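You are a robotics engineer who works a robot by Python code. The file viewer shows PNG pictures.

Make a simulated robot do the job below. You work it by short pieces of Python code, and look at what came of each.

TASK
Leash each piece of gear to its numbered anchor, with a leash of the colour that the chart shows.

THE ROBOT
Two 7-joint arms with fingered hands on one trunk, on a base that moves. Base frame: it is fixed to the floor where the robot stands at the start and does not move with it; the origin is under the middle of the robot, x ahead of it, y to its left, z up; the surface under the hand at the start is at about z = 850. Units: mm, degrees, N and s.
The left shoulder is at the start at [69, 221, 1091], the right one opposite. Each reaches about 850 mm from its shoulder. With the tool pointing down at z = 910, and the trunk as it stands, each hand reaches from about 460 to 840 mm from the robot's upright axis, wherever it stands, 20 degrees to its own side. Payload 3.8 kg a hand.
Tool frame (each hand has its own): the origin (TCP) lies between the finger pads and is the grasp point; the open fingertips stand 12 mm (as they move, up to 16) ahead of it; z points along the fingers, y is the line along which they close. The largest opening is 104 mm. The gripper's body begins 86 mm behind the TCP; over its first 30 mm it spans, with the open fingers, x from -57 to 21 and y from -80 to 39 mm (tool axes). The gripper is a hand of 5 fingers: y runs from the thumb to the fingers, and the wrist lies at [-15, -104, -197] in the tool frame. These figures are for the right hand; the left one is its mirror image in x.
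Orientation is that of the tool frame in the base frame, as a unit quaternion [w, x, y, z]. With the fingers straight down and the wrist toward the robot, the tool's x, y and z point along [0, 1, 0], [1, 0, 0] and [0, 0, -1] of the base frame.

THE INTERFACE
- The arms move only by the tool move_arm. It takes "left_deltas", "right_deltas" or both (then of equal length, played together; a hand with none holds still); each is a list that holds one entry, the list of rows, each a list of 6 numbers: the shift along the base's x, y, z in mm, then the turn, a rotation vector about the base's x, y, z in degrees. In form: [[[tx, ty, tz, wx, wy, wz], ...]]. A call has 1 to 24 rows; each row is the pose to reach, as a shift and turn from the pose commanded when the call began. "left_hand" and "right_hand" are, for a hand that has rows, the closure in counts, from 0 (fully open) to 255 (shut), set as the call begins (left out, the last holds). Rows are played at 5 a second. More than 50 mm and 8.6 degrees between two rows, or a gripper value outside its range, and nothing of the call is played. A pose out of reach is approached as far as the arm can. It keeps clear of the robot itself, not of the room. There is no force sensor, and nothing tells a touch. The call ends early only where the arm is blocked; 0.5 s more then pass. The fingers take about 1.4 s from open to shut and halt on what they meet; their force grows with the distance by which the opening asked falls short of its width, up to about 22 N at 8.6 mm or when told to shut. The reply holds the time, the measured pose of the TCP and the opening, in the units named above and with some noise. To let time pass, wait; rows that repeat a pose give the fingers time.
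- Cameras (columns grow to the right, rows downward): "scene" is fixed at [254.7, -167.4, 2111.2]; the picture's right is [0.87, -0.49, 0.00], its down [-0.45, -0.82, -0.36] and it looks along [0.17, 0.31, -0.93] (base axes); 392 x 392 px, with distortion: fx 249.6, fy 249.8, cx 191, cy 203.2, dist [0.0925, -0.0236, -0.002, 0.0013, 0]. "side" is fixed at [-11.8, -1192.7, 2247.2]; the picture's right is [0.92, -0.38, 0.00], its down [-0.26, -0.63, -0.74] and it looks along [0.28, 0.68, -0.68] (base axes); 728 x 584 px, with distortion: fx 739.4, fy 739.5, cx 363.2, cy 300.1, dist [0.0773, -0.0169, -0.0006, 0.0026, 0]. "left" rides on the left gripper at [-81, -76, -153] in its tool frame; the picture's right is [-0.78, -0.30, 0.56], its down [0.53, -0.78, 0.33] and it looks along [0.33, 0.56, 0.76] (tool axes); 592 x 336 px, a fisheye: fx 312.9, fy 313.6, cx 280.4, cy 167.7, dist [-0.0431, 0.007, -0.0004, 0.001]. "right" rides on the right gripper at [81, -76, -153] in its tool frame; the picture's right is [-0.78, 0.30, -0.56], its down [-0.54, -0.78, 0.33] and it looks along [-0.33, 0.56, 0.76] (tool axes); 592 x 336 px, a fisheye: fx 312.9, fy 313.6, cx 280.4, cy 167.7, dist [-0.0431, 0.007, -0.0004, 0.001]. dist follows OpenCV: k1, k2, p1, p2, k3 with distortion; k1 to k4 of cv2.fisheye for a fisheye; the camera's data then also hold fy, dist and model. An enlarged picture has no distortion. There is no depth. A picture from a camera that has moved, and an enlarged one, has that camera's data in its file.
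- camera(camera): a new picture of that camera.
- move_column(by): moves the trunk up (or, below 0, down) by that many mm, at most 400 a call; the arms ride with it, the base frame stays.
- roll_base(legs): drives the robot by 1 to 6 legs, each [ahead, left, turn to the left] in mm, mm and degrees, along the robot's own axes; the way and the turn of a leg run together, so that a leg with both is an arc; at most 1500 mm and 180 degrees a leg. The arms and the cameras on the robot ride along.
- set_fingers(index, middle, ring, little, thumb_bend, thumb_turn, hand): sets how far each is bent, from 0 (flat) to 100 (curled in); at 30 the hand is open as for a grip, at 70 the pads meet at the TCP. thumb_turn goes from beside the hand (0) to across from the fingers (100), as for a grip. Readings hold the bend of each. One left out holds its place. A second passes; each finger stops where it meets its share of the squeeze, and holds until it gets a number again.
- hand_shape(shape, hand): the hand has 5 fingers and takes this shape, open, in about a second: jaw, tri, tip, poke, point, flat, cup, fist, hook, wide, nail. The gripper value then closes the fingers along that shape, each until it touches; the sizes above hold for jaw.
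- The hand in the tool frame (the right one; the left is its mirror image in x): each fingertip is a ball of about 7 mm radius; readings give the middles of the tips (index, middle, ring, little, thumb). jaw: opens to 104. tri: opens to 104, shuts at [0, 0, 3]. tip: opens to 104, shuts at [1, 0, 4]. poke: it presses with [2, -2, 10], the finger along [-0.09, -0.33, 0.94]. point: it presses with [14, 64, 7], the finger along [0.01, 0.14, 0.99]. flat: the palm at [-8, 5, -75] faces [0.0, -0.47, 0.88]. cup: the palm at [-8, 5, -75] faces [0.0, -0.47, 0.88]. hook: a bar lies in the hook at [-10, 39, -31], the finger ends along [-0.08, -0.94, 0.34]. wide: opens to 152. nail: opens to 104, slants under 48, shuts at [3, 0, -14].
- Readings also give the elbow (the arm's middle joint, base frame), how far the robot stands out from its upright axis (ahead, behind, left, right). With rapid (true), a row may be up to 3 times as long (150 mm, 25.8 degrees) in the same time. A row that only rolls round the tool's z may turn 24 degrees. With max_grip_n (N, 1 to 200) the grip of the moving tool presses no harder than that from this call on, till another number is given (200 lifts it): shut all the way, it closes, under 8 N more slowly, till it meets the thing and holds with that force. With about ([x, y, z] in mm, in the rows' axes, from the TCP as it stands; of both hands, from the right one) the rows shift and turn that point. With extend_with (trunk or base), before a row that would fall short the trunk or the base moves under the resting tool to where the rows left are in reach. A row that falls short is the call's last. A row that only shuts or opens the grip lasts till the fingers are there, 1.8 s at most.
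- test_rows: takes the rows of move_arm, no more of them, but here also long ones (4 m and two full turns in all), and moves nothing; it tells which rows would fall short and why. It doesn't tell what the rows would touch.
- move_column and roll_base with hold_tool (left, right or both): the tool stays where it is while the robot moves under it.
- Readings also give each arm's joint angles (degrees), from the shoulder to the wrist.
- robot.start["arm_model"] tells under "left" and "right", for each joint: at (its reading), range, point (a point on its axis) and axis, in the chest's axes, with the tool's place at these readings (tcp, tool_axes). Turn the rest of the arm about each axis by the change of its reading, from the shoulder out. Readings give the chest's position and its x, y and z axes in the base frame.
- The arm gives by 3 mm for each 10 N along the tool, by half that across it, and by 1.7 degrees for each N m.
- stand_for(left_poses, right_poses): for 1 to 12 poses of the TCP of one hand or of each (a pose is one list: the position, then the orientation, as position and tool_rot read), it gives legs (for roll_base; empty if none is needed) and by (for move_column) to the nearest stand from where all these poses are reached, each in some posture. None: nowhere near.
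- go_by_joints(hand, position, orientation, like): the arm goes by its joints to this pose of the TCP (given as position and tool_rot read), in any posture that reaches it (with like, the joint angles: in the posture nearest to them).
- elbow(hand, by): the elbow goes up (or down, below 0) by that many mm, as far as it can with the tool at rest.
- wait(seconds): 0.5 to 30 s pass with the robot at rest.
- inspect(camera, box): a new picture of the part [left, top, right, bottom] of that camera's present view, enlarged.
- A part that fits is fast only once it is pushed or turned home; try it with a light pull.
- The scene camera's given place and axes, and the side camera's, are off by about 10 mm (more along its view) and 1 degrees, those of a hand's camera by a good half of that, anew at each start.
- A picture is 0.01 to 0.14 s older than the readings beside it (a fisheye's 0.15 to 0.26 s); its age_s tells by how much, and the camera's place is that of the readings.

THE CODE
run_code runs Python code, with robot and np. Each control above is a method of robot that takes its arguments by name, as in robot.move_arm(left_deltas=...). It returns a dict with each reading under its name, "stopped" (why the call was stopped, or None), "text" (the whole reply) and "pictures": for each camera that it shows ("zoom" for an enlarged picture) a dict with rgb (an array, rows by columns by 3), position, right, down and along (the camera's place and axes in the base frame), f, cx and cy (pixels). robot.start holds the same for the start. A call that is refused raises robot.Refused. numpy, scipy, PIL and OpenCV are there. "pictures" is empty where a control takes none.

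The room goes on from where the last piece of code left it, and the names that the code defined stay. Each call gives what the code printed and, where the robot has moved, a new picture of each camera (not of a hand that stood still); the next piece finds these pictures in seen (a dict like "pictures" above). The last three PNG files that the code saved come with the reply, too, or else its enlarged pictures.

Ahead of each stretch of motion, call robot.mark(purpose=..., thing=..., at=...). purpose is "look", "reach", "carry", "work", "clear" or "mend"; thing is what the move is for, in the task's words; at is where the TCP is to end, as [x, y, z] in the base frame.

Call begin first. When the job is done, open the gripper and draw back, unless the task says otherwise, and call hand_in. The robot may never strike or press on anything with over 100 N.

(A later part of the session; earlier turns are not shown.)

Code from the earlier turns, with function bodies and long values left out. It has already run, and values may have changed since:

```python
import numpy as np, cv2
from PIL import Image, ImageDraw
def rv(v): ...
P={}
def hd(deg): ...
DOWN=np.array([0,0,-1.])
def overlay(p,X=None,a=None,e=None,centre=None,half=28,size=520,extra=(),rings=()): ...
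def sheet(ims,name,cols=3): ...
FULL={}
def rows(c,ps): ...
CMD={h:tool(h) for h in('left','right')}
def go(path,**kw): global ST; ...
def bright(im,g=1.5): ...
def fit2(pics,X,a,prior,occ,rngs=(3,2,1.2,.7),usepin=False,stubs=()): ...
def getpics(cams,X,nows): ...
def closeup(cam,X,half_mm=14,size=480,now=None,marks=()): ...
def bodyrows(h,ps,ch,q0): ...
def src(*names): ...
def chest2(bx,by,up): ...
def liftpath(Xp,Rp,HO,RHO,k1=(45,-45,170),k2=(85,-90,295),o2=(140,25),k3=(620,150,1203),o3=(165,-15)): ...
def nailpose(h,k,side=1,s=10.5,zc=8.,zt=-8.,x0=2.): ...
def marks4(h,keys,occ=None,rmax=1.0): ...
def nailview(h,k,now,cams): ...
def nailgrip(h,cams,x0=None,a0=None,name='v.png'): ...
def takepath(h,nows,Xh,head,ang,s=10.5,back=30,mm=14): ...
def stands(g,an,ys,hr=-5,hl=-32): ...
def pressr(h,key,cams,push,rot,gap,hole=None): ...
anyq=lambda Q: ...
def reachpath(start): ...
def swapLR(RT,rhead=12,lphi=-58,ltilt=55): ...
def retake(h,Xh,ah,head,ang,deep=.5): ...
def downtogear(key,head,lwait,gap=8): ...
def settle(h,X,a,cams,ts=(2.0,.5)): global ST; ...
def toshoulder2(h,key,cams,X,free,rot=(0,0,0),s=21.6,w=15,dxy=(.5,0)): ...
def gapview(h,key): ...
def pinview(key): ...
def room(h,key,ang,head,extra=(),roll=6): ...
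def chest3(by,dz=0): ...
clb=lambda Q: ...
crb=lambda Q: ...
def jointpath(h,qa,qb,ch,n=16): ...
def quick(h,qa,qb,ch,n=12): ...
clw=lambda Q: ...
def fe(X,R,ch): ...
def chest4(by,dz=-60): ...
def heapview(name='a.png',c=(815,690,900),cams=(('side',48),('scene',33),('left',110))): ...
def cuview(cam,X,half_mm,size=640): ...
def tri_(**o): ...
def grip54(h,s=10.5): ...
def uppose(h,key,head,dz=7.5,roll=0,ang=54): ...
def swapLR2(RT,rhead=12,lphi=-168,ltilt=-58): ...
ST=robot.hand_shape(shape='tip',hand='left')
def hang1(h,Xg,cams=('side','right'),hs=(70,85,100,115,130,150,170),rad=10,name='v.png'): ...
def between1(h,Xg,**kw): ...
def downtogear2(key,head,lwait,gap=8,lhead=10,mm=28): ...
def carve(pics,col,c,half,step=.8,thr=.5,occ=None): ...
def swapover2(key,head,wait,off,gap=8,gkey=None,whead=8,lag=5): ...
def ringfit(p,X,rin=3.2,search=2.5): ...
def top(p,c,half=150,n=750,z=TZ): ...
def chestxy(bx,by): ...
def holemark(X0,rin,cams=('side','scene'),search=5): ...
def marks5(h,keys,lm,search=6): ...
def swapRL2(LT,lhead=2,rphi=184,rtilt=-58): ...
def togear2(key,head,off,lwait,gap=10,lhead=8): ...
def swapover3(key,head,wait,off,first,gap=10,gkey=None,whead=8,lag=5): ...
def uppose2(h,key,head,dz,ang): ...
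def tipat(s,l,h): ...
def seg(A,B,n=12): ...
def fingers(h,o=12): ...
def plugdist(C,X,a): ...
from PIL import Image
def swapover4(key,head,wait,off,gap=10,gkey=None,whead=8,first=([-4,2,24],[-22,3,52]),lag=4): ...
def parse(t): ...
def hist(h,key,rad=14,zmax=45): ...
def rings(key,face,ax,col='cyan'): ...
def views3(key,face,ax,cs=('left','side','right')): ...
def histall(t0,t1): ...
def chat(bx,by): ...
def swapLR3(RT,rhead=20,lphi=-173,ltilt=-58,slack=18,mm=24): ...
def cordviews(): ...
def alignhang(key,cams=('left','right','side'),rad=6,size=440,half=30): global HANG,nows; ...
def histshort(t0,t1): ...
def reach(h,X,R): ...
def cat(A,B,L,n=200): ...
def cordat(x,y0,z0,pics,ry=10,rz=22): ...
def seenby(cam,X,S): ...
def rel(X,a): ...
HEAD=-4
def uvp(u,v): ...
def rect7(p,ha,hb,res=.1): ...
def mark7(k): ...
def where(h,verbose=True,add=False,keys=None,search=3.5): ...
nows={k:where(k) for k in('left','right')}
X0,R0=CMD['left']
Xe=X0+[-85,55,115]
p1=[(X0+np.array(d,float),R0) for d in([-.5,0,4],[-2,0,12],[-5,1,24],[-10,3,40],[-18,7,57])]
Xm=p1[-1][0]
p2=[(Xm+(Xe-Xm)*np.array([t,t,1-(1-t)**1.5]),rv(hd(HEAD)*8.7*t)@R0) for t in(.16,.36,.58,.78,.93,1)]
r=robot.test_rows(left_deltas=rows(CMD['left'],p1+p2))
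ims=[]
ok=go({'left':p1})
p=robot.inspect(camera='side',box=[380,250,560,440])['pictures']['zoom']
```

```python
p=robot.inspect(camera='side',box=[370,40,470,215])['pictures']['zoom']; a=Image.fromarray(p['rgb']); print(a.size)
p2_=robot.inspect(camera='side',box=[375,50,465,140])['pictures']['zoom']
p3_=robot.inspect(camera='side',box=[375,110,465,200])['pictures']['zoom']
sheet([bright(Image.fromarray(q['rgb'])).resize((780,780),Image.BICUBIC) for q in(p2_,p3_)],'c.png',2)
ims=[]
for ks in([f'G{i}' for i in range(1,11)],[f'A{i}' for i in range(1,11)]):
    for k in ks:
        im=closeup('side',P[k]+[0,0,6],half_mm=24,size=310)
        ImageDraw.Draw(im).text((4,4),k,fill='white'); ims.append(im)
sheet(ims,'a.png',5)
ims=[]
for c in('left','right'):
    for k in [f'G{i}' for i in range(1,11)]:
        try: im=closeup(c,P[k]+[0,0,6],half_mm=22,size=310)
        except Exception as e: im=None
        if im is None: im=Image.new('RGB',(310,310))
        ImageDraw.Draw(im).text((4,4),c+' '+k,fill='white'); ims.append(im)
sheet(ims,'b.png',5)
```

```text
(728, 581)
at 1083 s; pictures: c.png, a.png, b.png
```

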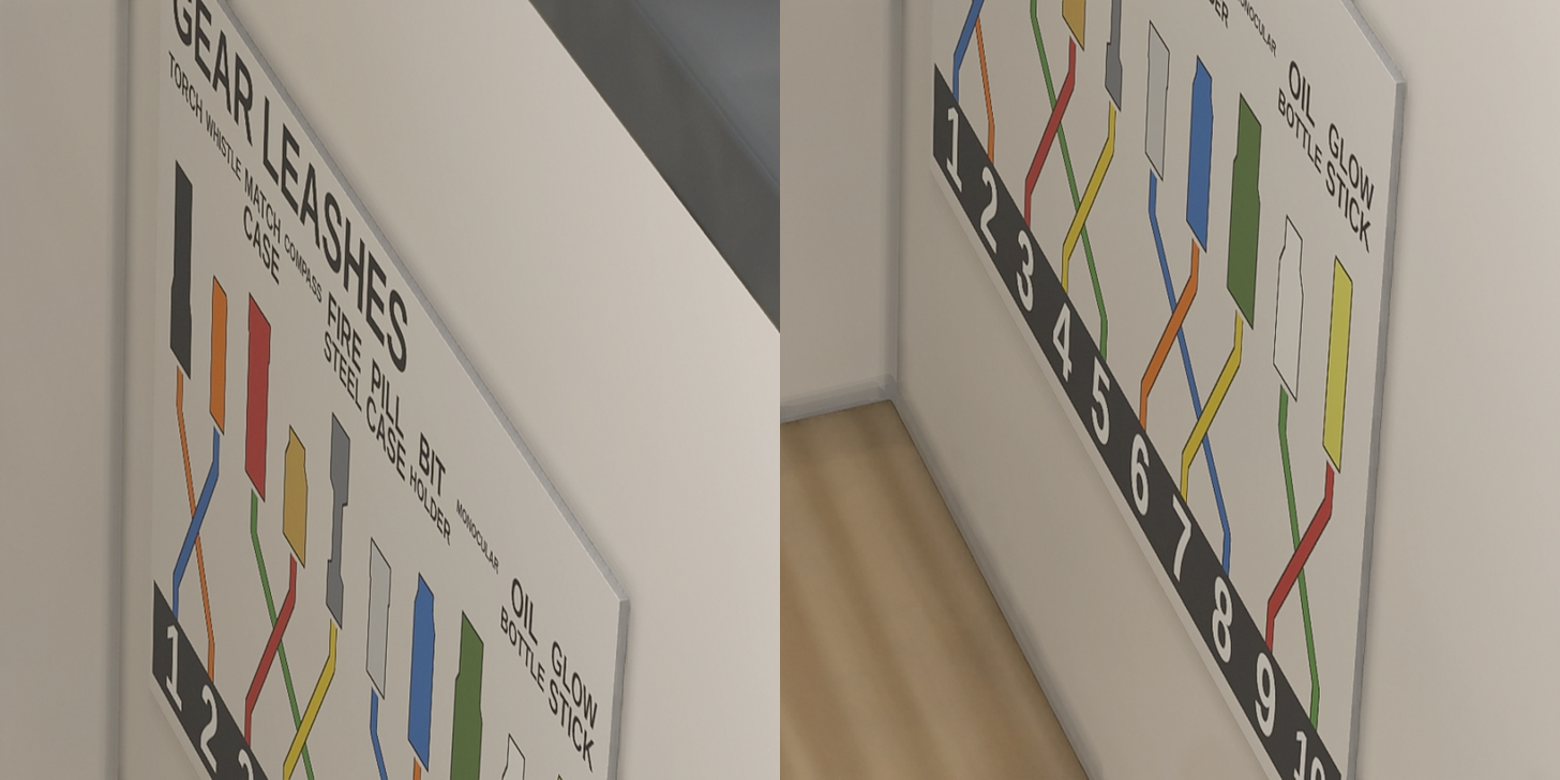

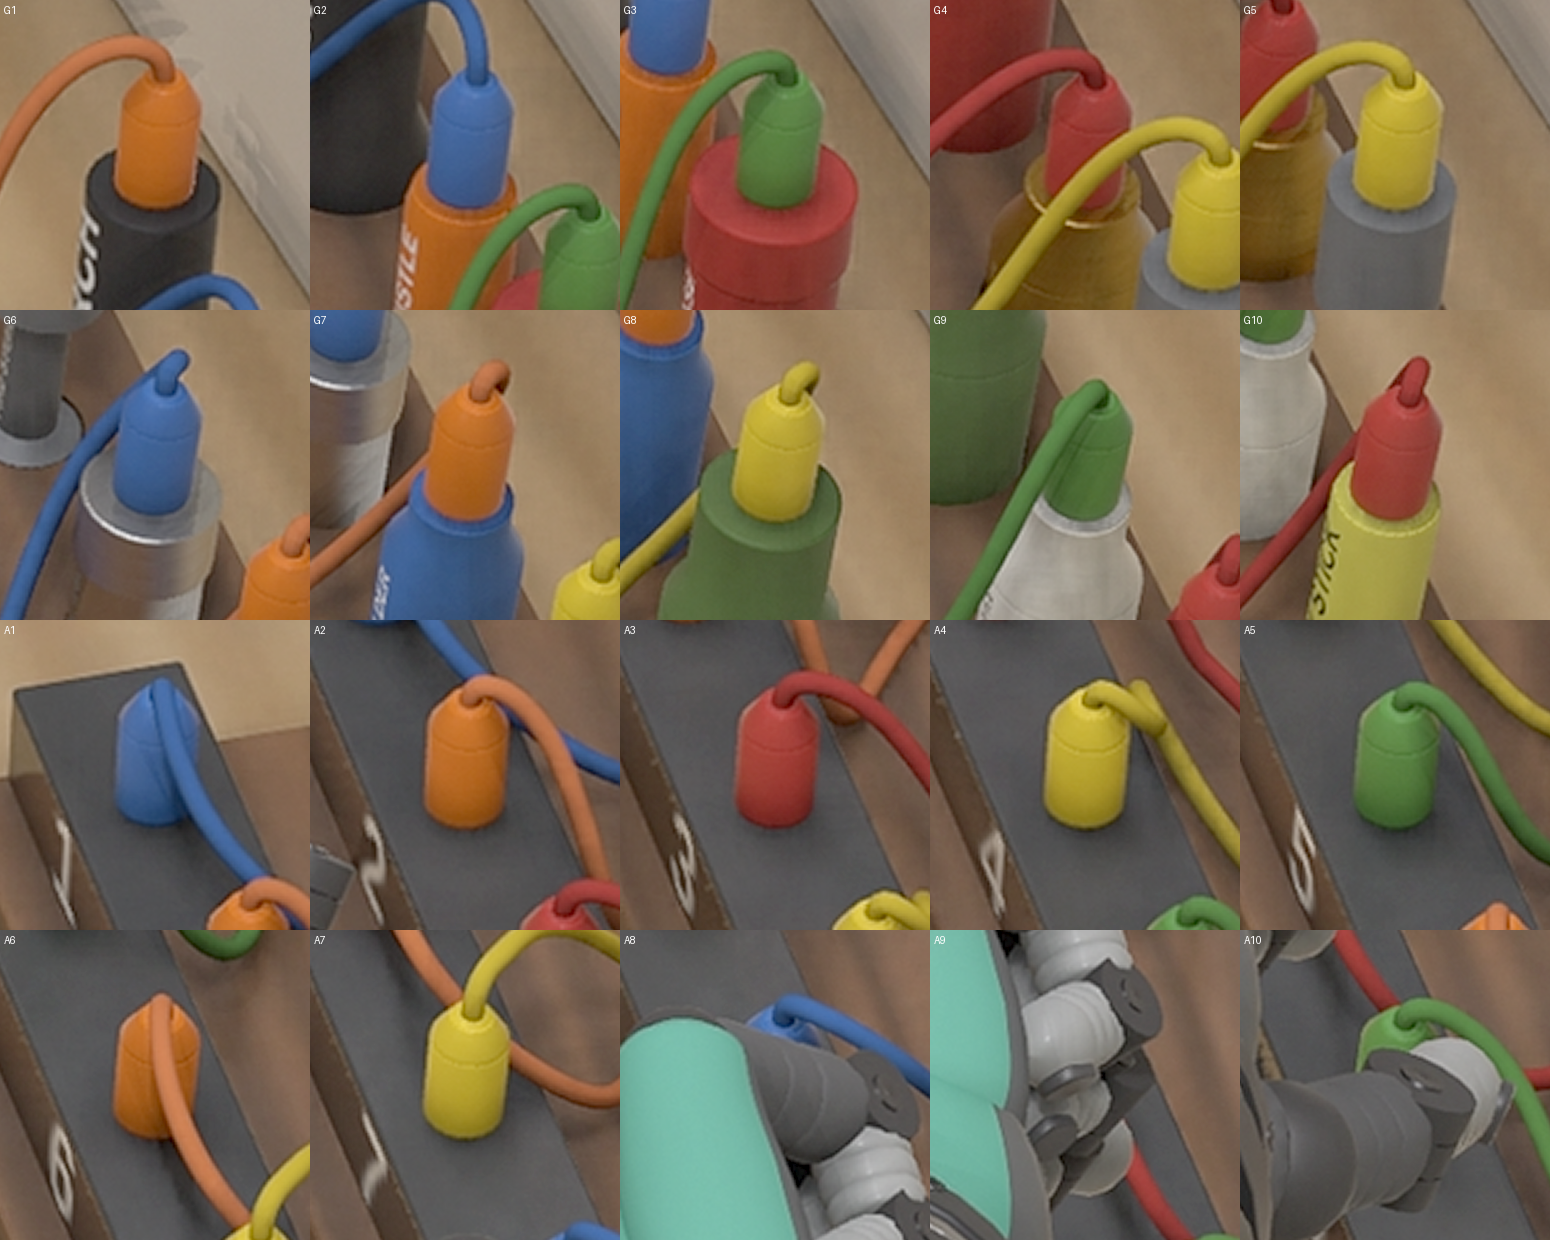

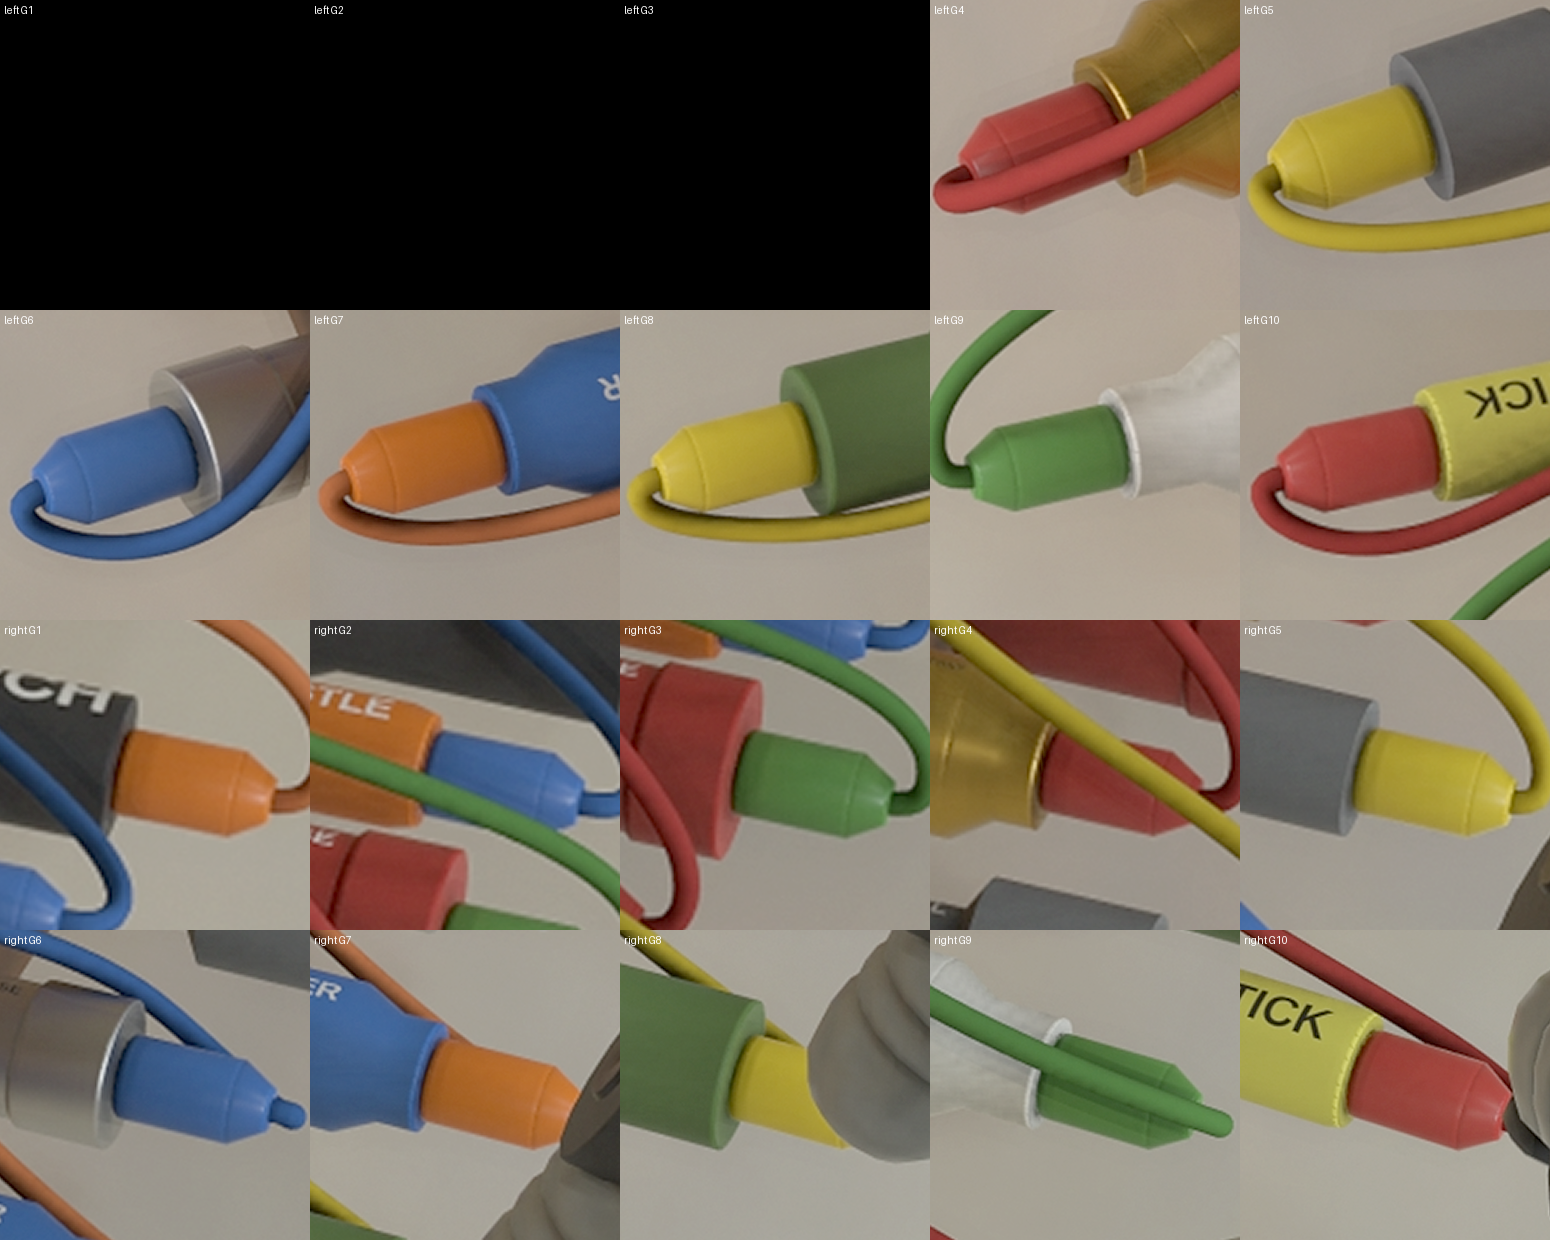

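```python
ims=[]
for k in [f'A{i}' for i in range(1,8)]:
    im=closeup('right',P[k]+[0,0,8],half_mm=22,size=390)
    if im is None: im=Image.new('RGB',(390,390))
    ImageDraw.Draw(im).text((4,4),'right '+k,fill='white'); ims.append(im)
ims.append(closeup('left',P['A7']+[0,0,8],half_mm=22,size=390))
sheet(ims,'a.png',4)
print(CMD['right'][1].round(2), ST['right_elbow'] if 'right_elbow' in ST else [k for k in ST])
```

```text
[[-0.58 -0.14  0.8 ]
 [-0.08  0.99  0.11]
 [-0.81 -0.   -0.59]] [342.0, -771.6, 1108.1]
at 1087 s; pictures: a.png
```

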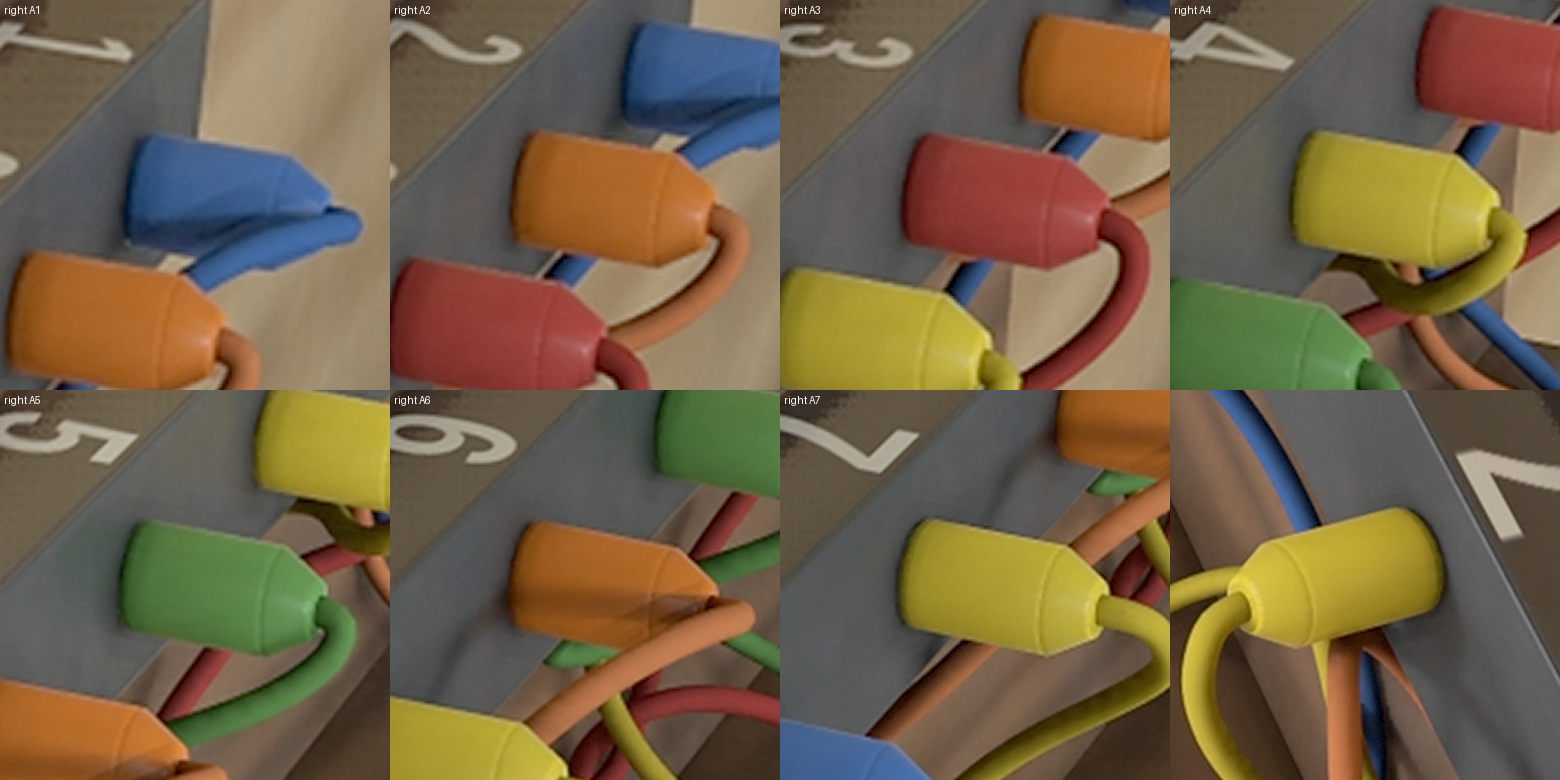

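```python
nowr=where('right'); ims=[]
for key,col in(('A1','blue'),('A2','orange'),('A3','red'),('A7','yellow')):
    COL=col
    pics=getpics(['side','right'],P[key]+[0,0,10],{'right':nowr})
    def prior(x,aa,key=key):
        c=x+aa*(P[key][2]-1-x[2])/aa[2]; return list((c-P[key])[:2]/1.0)+list(aa[:2]/.08)
    X,a,info=fit2(pics,P[key]+[0,0,.4],DOWN,prior,[],rngs=(2,1.2,.7))
    print(key,(X-P[key]).round(2),a[:2].round(3),info['n'],round(info['rms'],2))
    ims+=[bright(overlay(p,X,a,half=20,size=390,rings=[P[key]],centre=P[key]+[0,0,9])) for p in pics]
COL='yellow'; sheet(ims,'a.png',4)
```

```text
right located: off command [-1.2 -0.2  4.5] [-0.62  0.07 -0.82] | camera place moved by [-0.42 -0.33 -0.29 -0.11  0.03  0.01] | marks 1 [0.03]
A1 [ 0.46  0.28 -0.05] [0.023 0.03 ] [47, 52] 0.61
A2 [ 0.19 -0.02 -0.02] [0.015 0.022] [51, 55] 0.41
A3 [ 0.22 -0.02 -0.06] [0.008 0.014] [51, 55] 0.5
A7 [-0.07 -0.42  0.52] [ 0.012 -0.051] [51, 55] 0.7
at 1095 s; pictures: a.png
```

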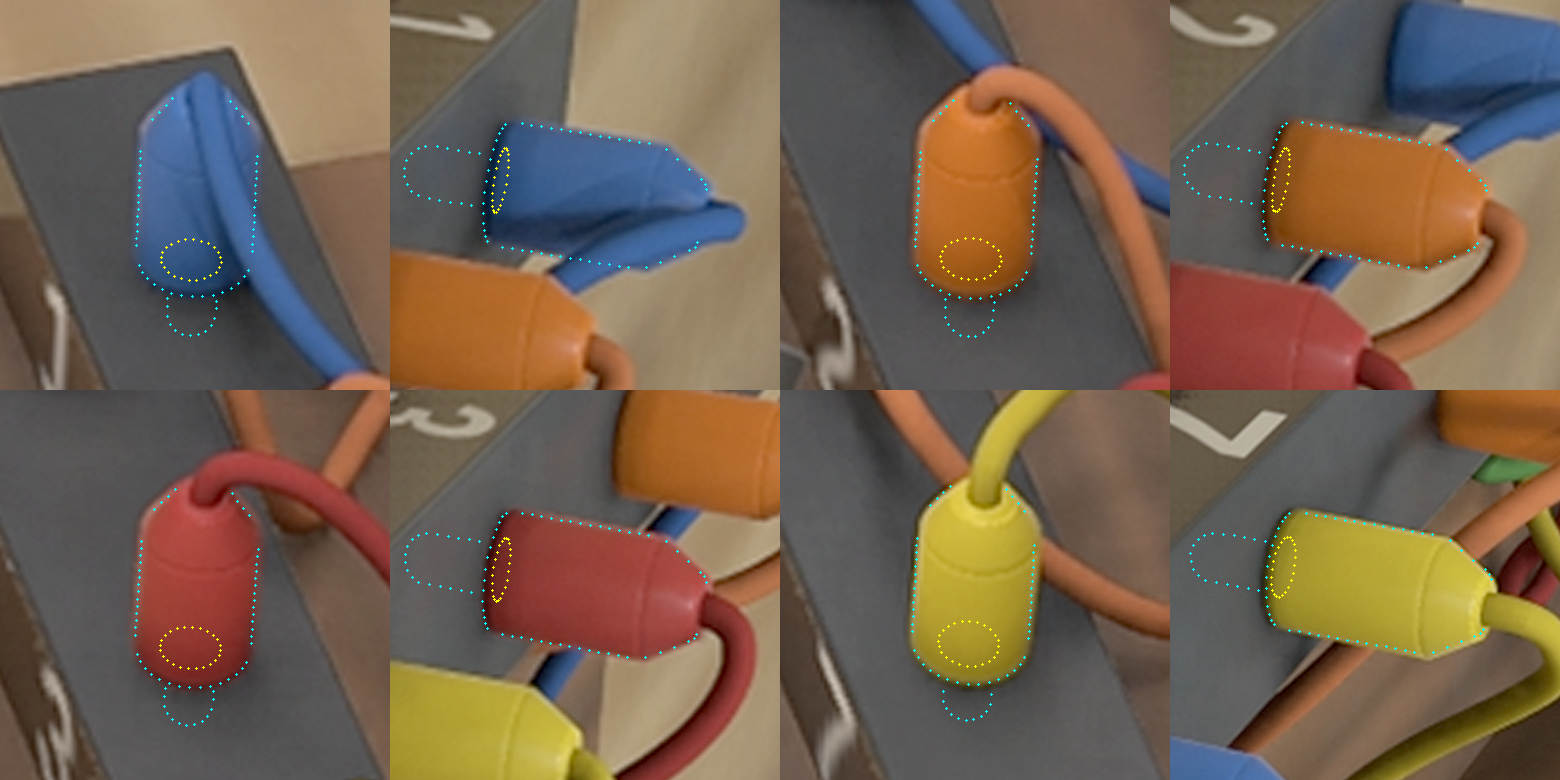

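```python
nowl=where('left'); ims=[]
for key,col in(('A4','yellow'),('A5','green'),('A6','orange'),('A7','yellow'),('A8','blue'),('A9','red'),('A10','green')):
    COL=col
    pics=getpics(['left','right'],P[key]+[0,0,10],{'right':nowr,'left':nowl})
    def prior(x,aa,key=key):
        c=x+aa*(P[key][2]-1-x[2])/aa[2]; return list((c-P[key])[:2]/1.0)+list(aa[:2]/.08)
    X,a,info=fit2(pics,P[key]+[0,0,.4],DOWN,prior,[],rngs=(2,1.2,.7))
    print(key,(X-P[key]).round(2),a[:2].round(3),info['n'],round(info['rms'],2))
    if key in('A6','A7','A8','A9'): ims+=[bright(overlay(p,X,a,half=18,size=390,rings=[P[key]],centre=P[key]+[0,0,9])) for p in pics]
COL='yellow'; sheet(ims,'a.png',4)
```

```text
left located: off command [-2.9  2.2 -1.2] [ 0.41  0.27 -0.18] | camera place moved by [ 0.11  1.15 -0.39  0.14  0.08  0.11] | marks 1 [0.07]
A4 [ 0.28 -0.28  0.94] [ 0.014 -0.   ] [54, 52] 0.87
A5 [ 0.05 -0.29  0.8 ] [0.018 0.007] [55, 55] 0.6
A6 [-0.12 -0.17  0.29] [-0.003  0.002] [55, 48] 0.58
A7 [ 0.09 -0.09  0.47] [ 0.017 -0.032] [51, 55] 0.62
A8 [-0.12 -0.09  0.17] [ 0.005 -0.001] [54, 55] 0.55
A9 [ 0.    0.04 -0.04] [0.001 0.   ] [55, 54] 0.55
A10 [0.16 0.2  0.37] [0.018 0.007] [55, 55] 0.74
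at 1107 s; pictures: a.png
```

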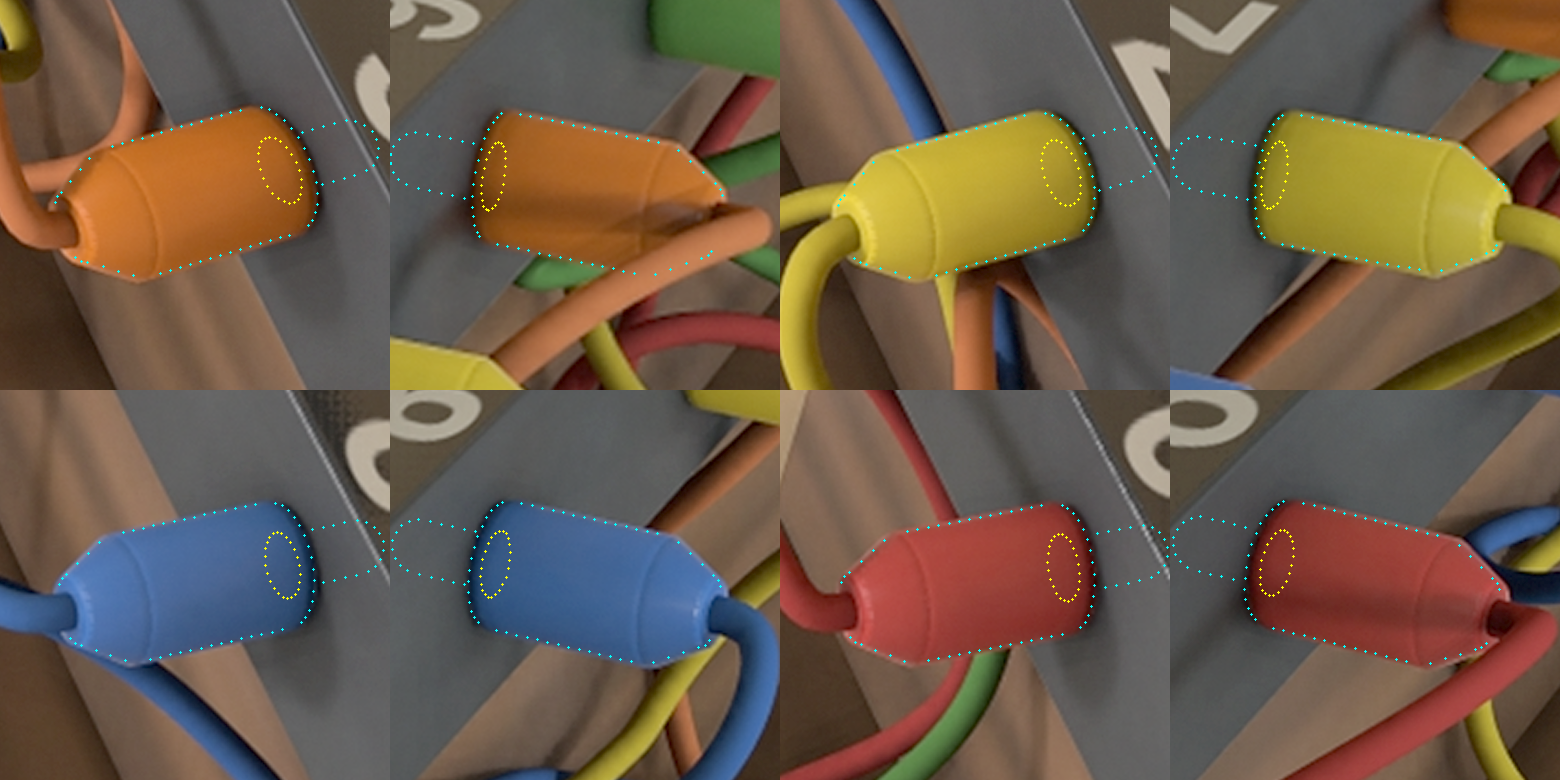

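```python
X0,R0=CMD['right']; Xe=X0+[-45,0,35]
ps=[(X0+(Xe-X0)*t,R0) for t in(.12,.35,.62,.86,1)]
r=robot.test_rows(right_deltas=rows(CMD['right'],ps)); print(r['text'][:60])
if 'every row is in reach' in r['text']:
    robot.mark(purpose='clear',thing='leashes',at=Xe.tolist())
    go({'right':ps},right_hand=0)
print(ST['right_grip_width'],ST['left_grip_width'])
p=robot.inspect(camera='side',box=[380,255,560,440])['pictures']['zoom']; bright(Image.fromarray(p['rgb'])).resize((1100,int(1100*p['rgb'].shape[0]/p['rgb'].shape[1])),Image.BICUBIC).save('a.png')
s0=Image.fromarray(np.asarray(robot.start['pictures']['side']['rgb']).astype('uint8')) if 'pictures' in robot.start else None
s1=Image.fromarray(np.asarray(robot.camera(camera='side')['pictures']['side']['rgb']).astype('uint8'))
if s0 is not None: sheet([q.crop((220,150,620,584)).resize((800,868),Image.BICUBIC) for q in(s0,s1)],'b.png',2)
```

```text
every row is in reach
right fingertips at the last pose, as 
93.8 91.2
at 1111 s; pictures: scene, right, side, a.png, b.png
```

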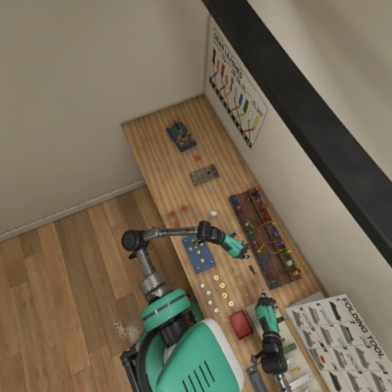

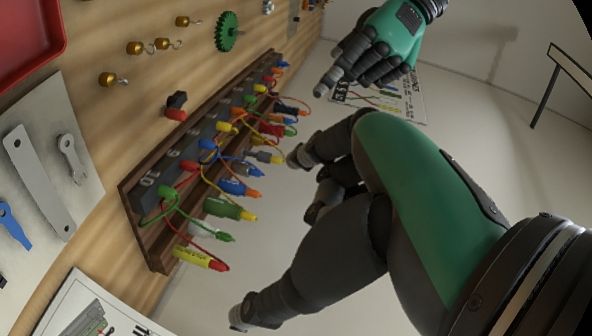

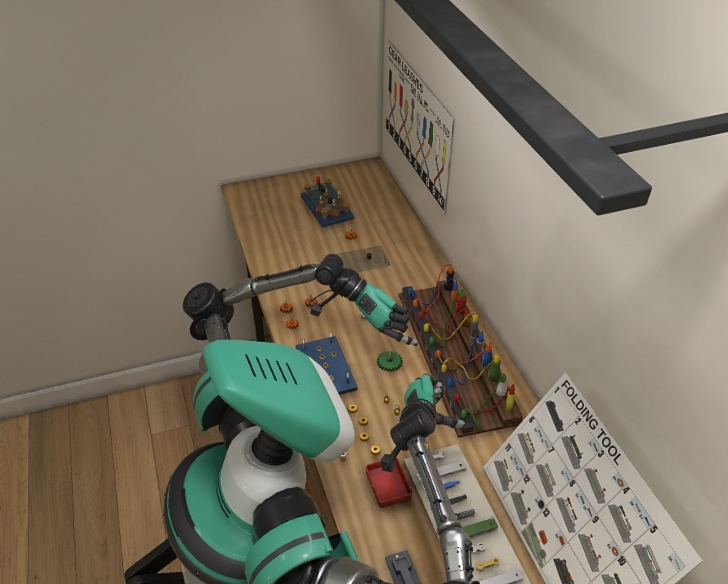

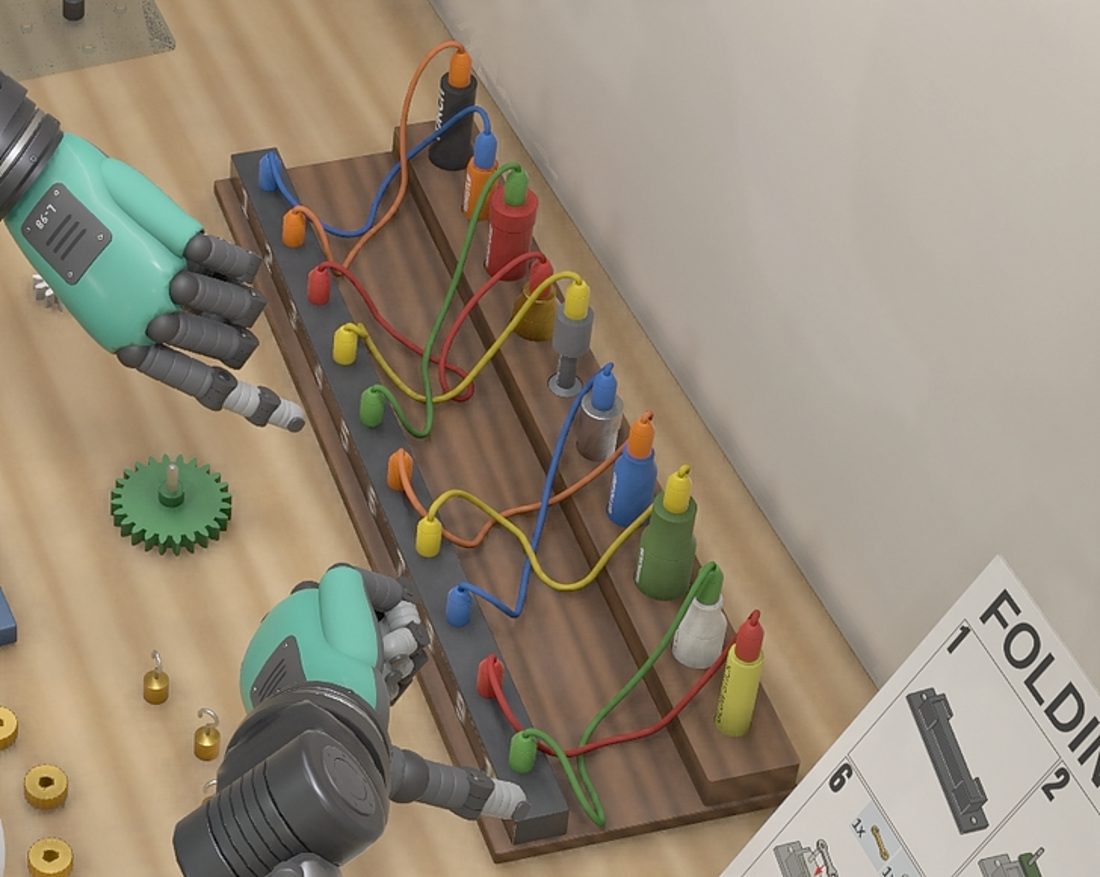

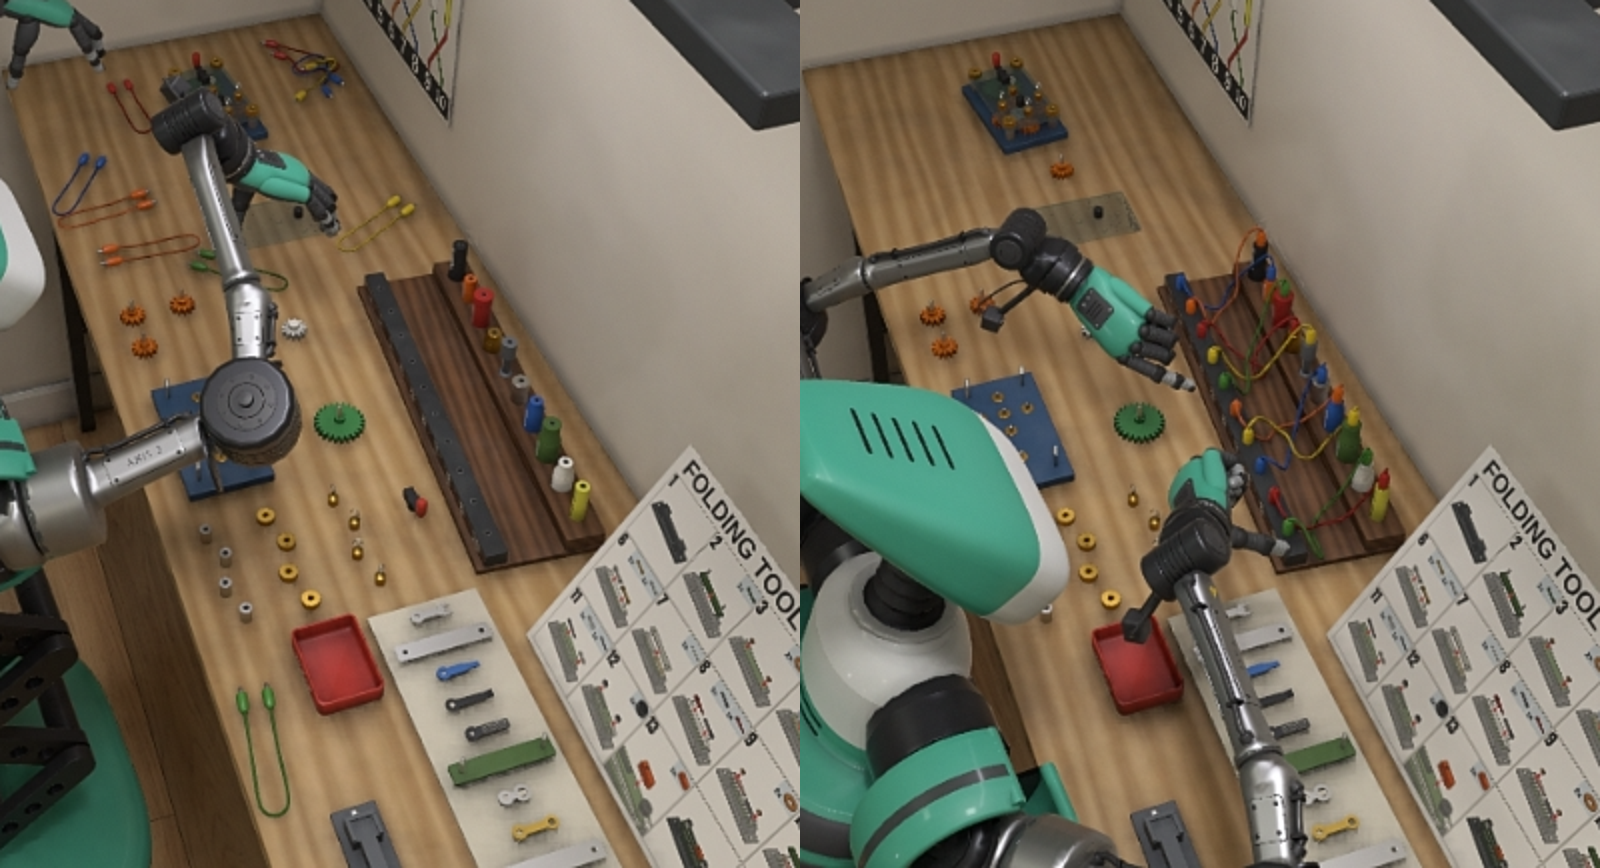

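Request:
hand_in()

```text
Handed in.
```

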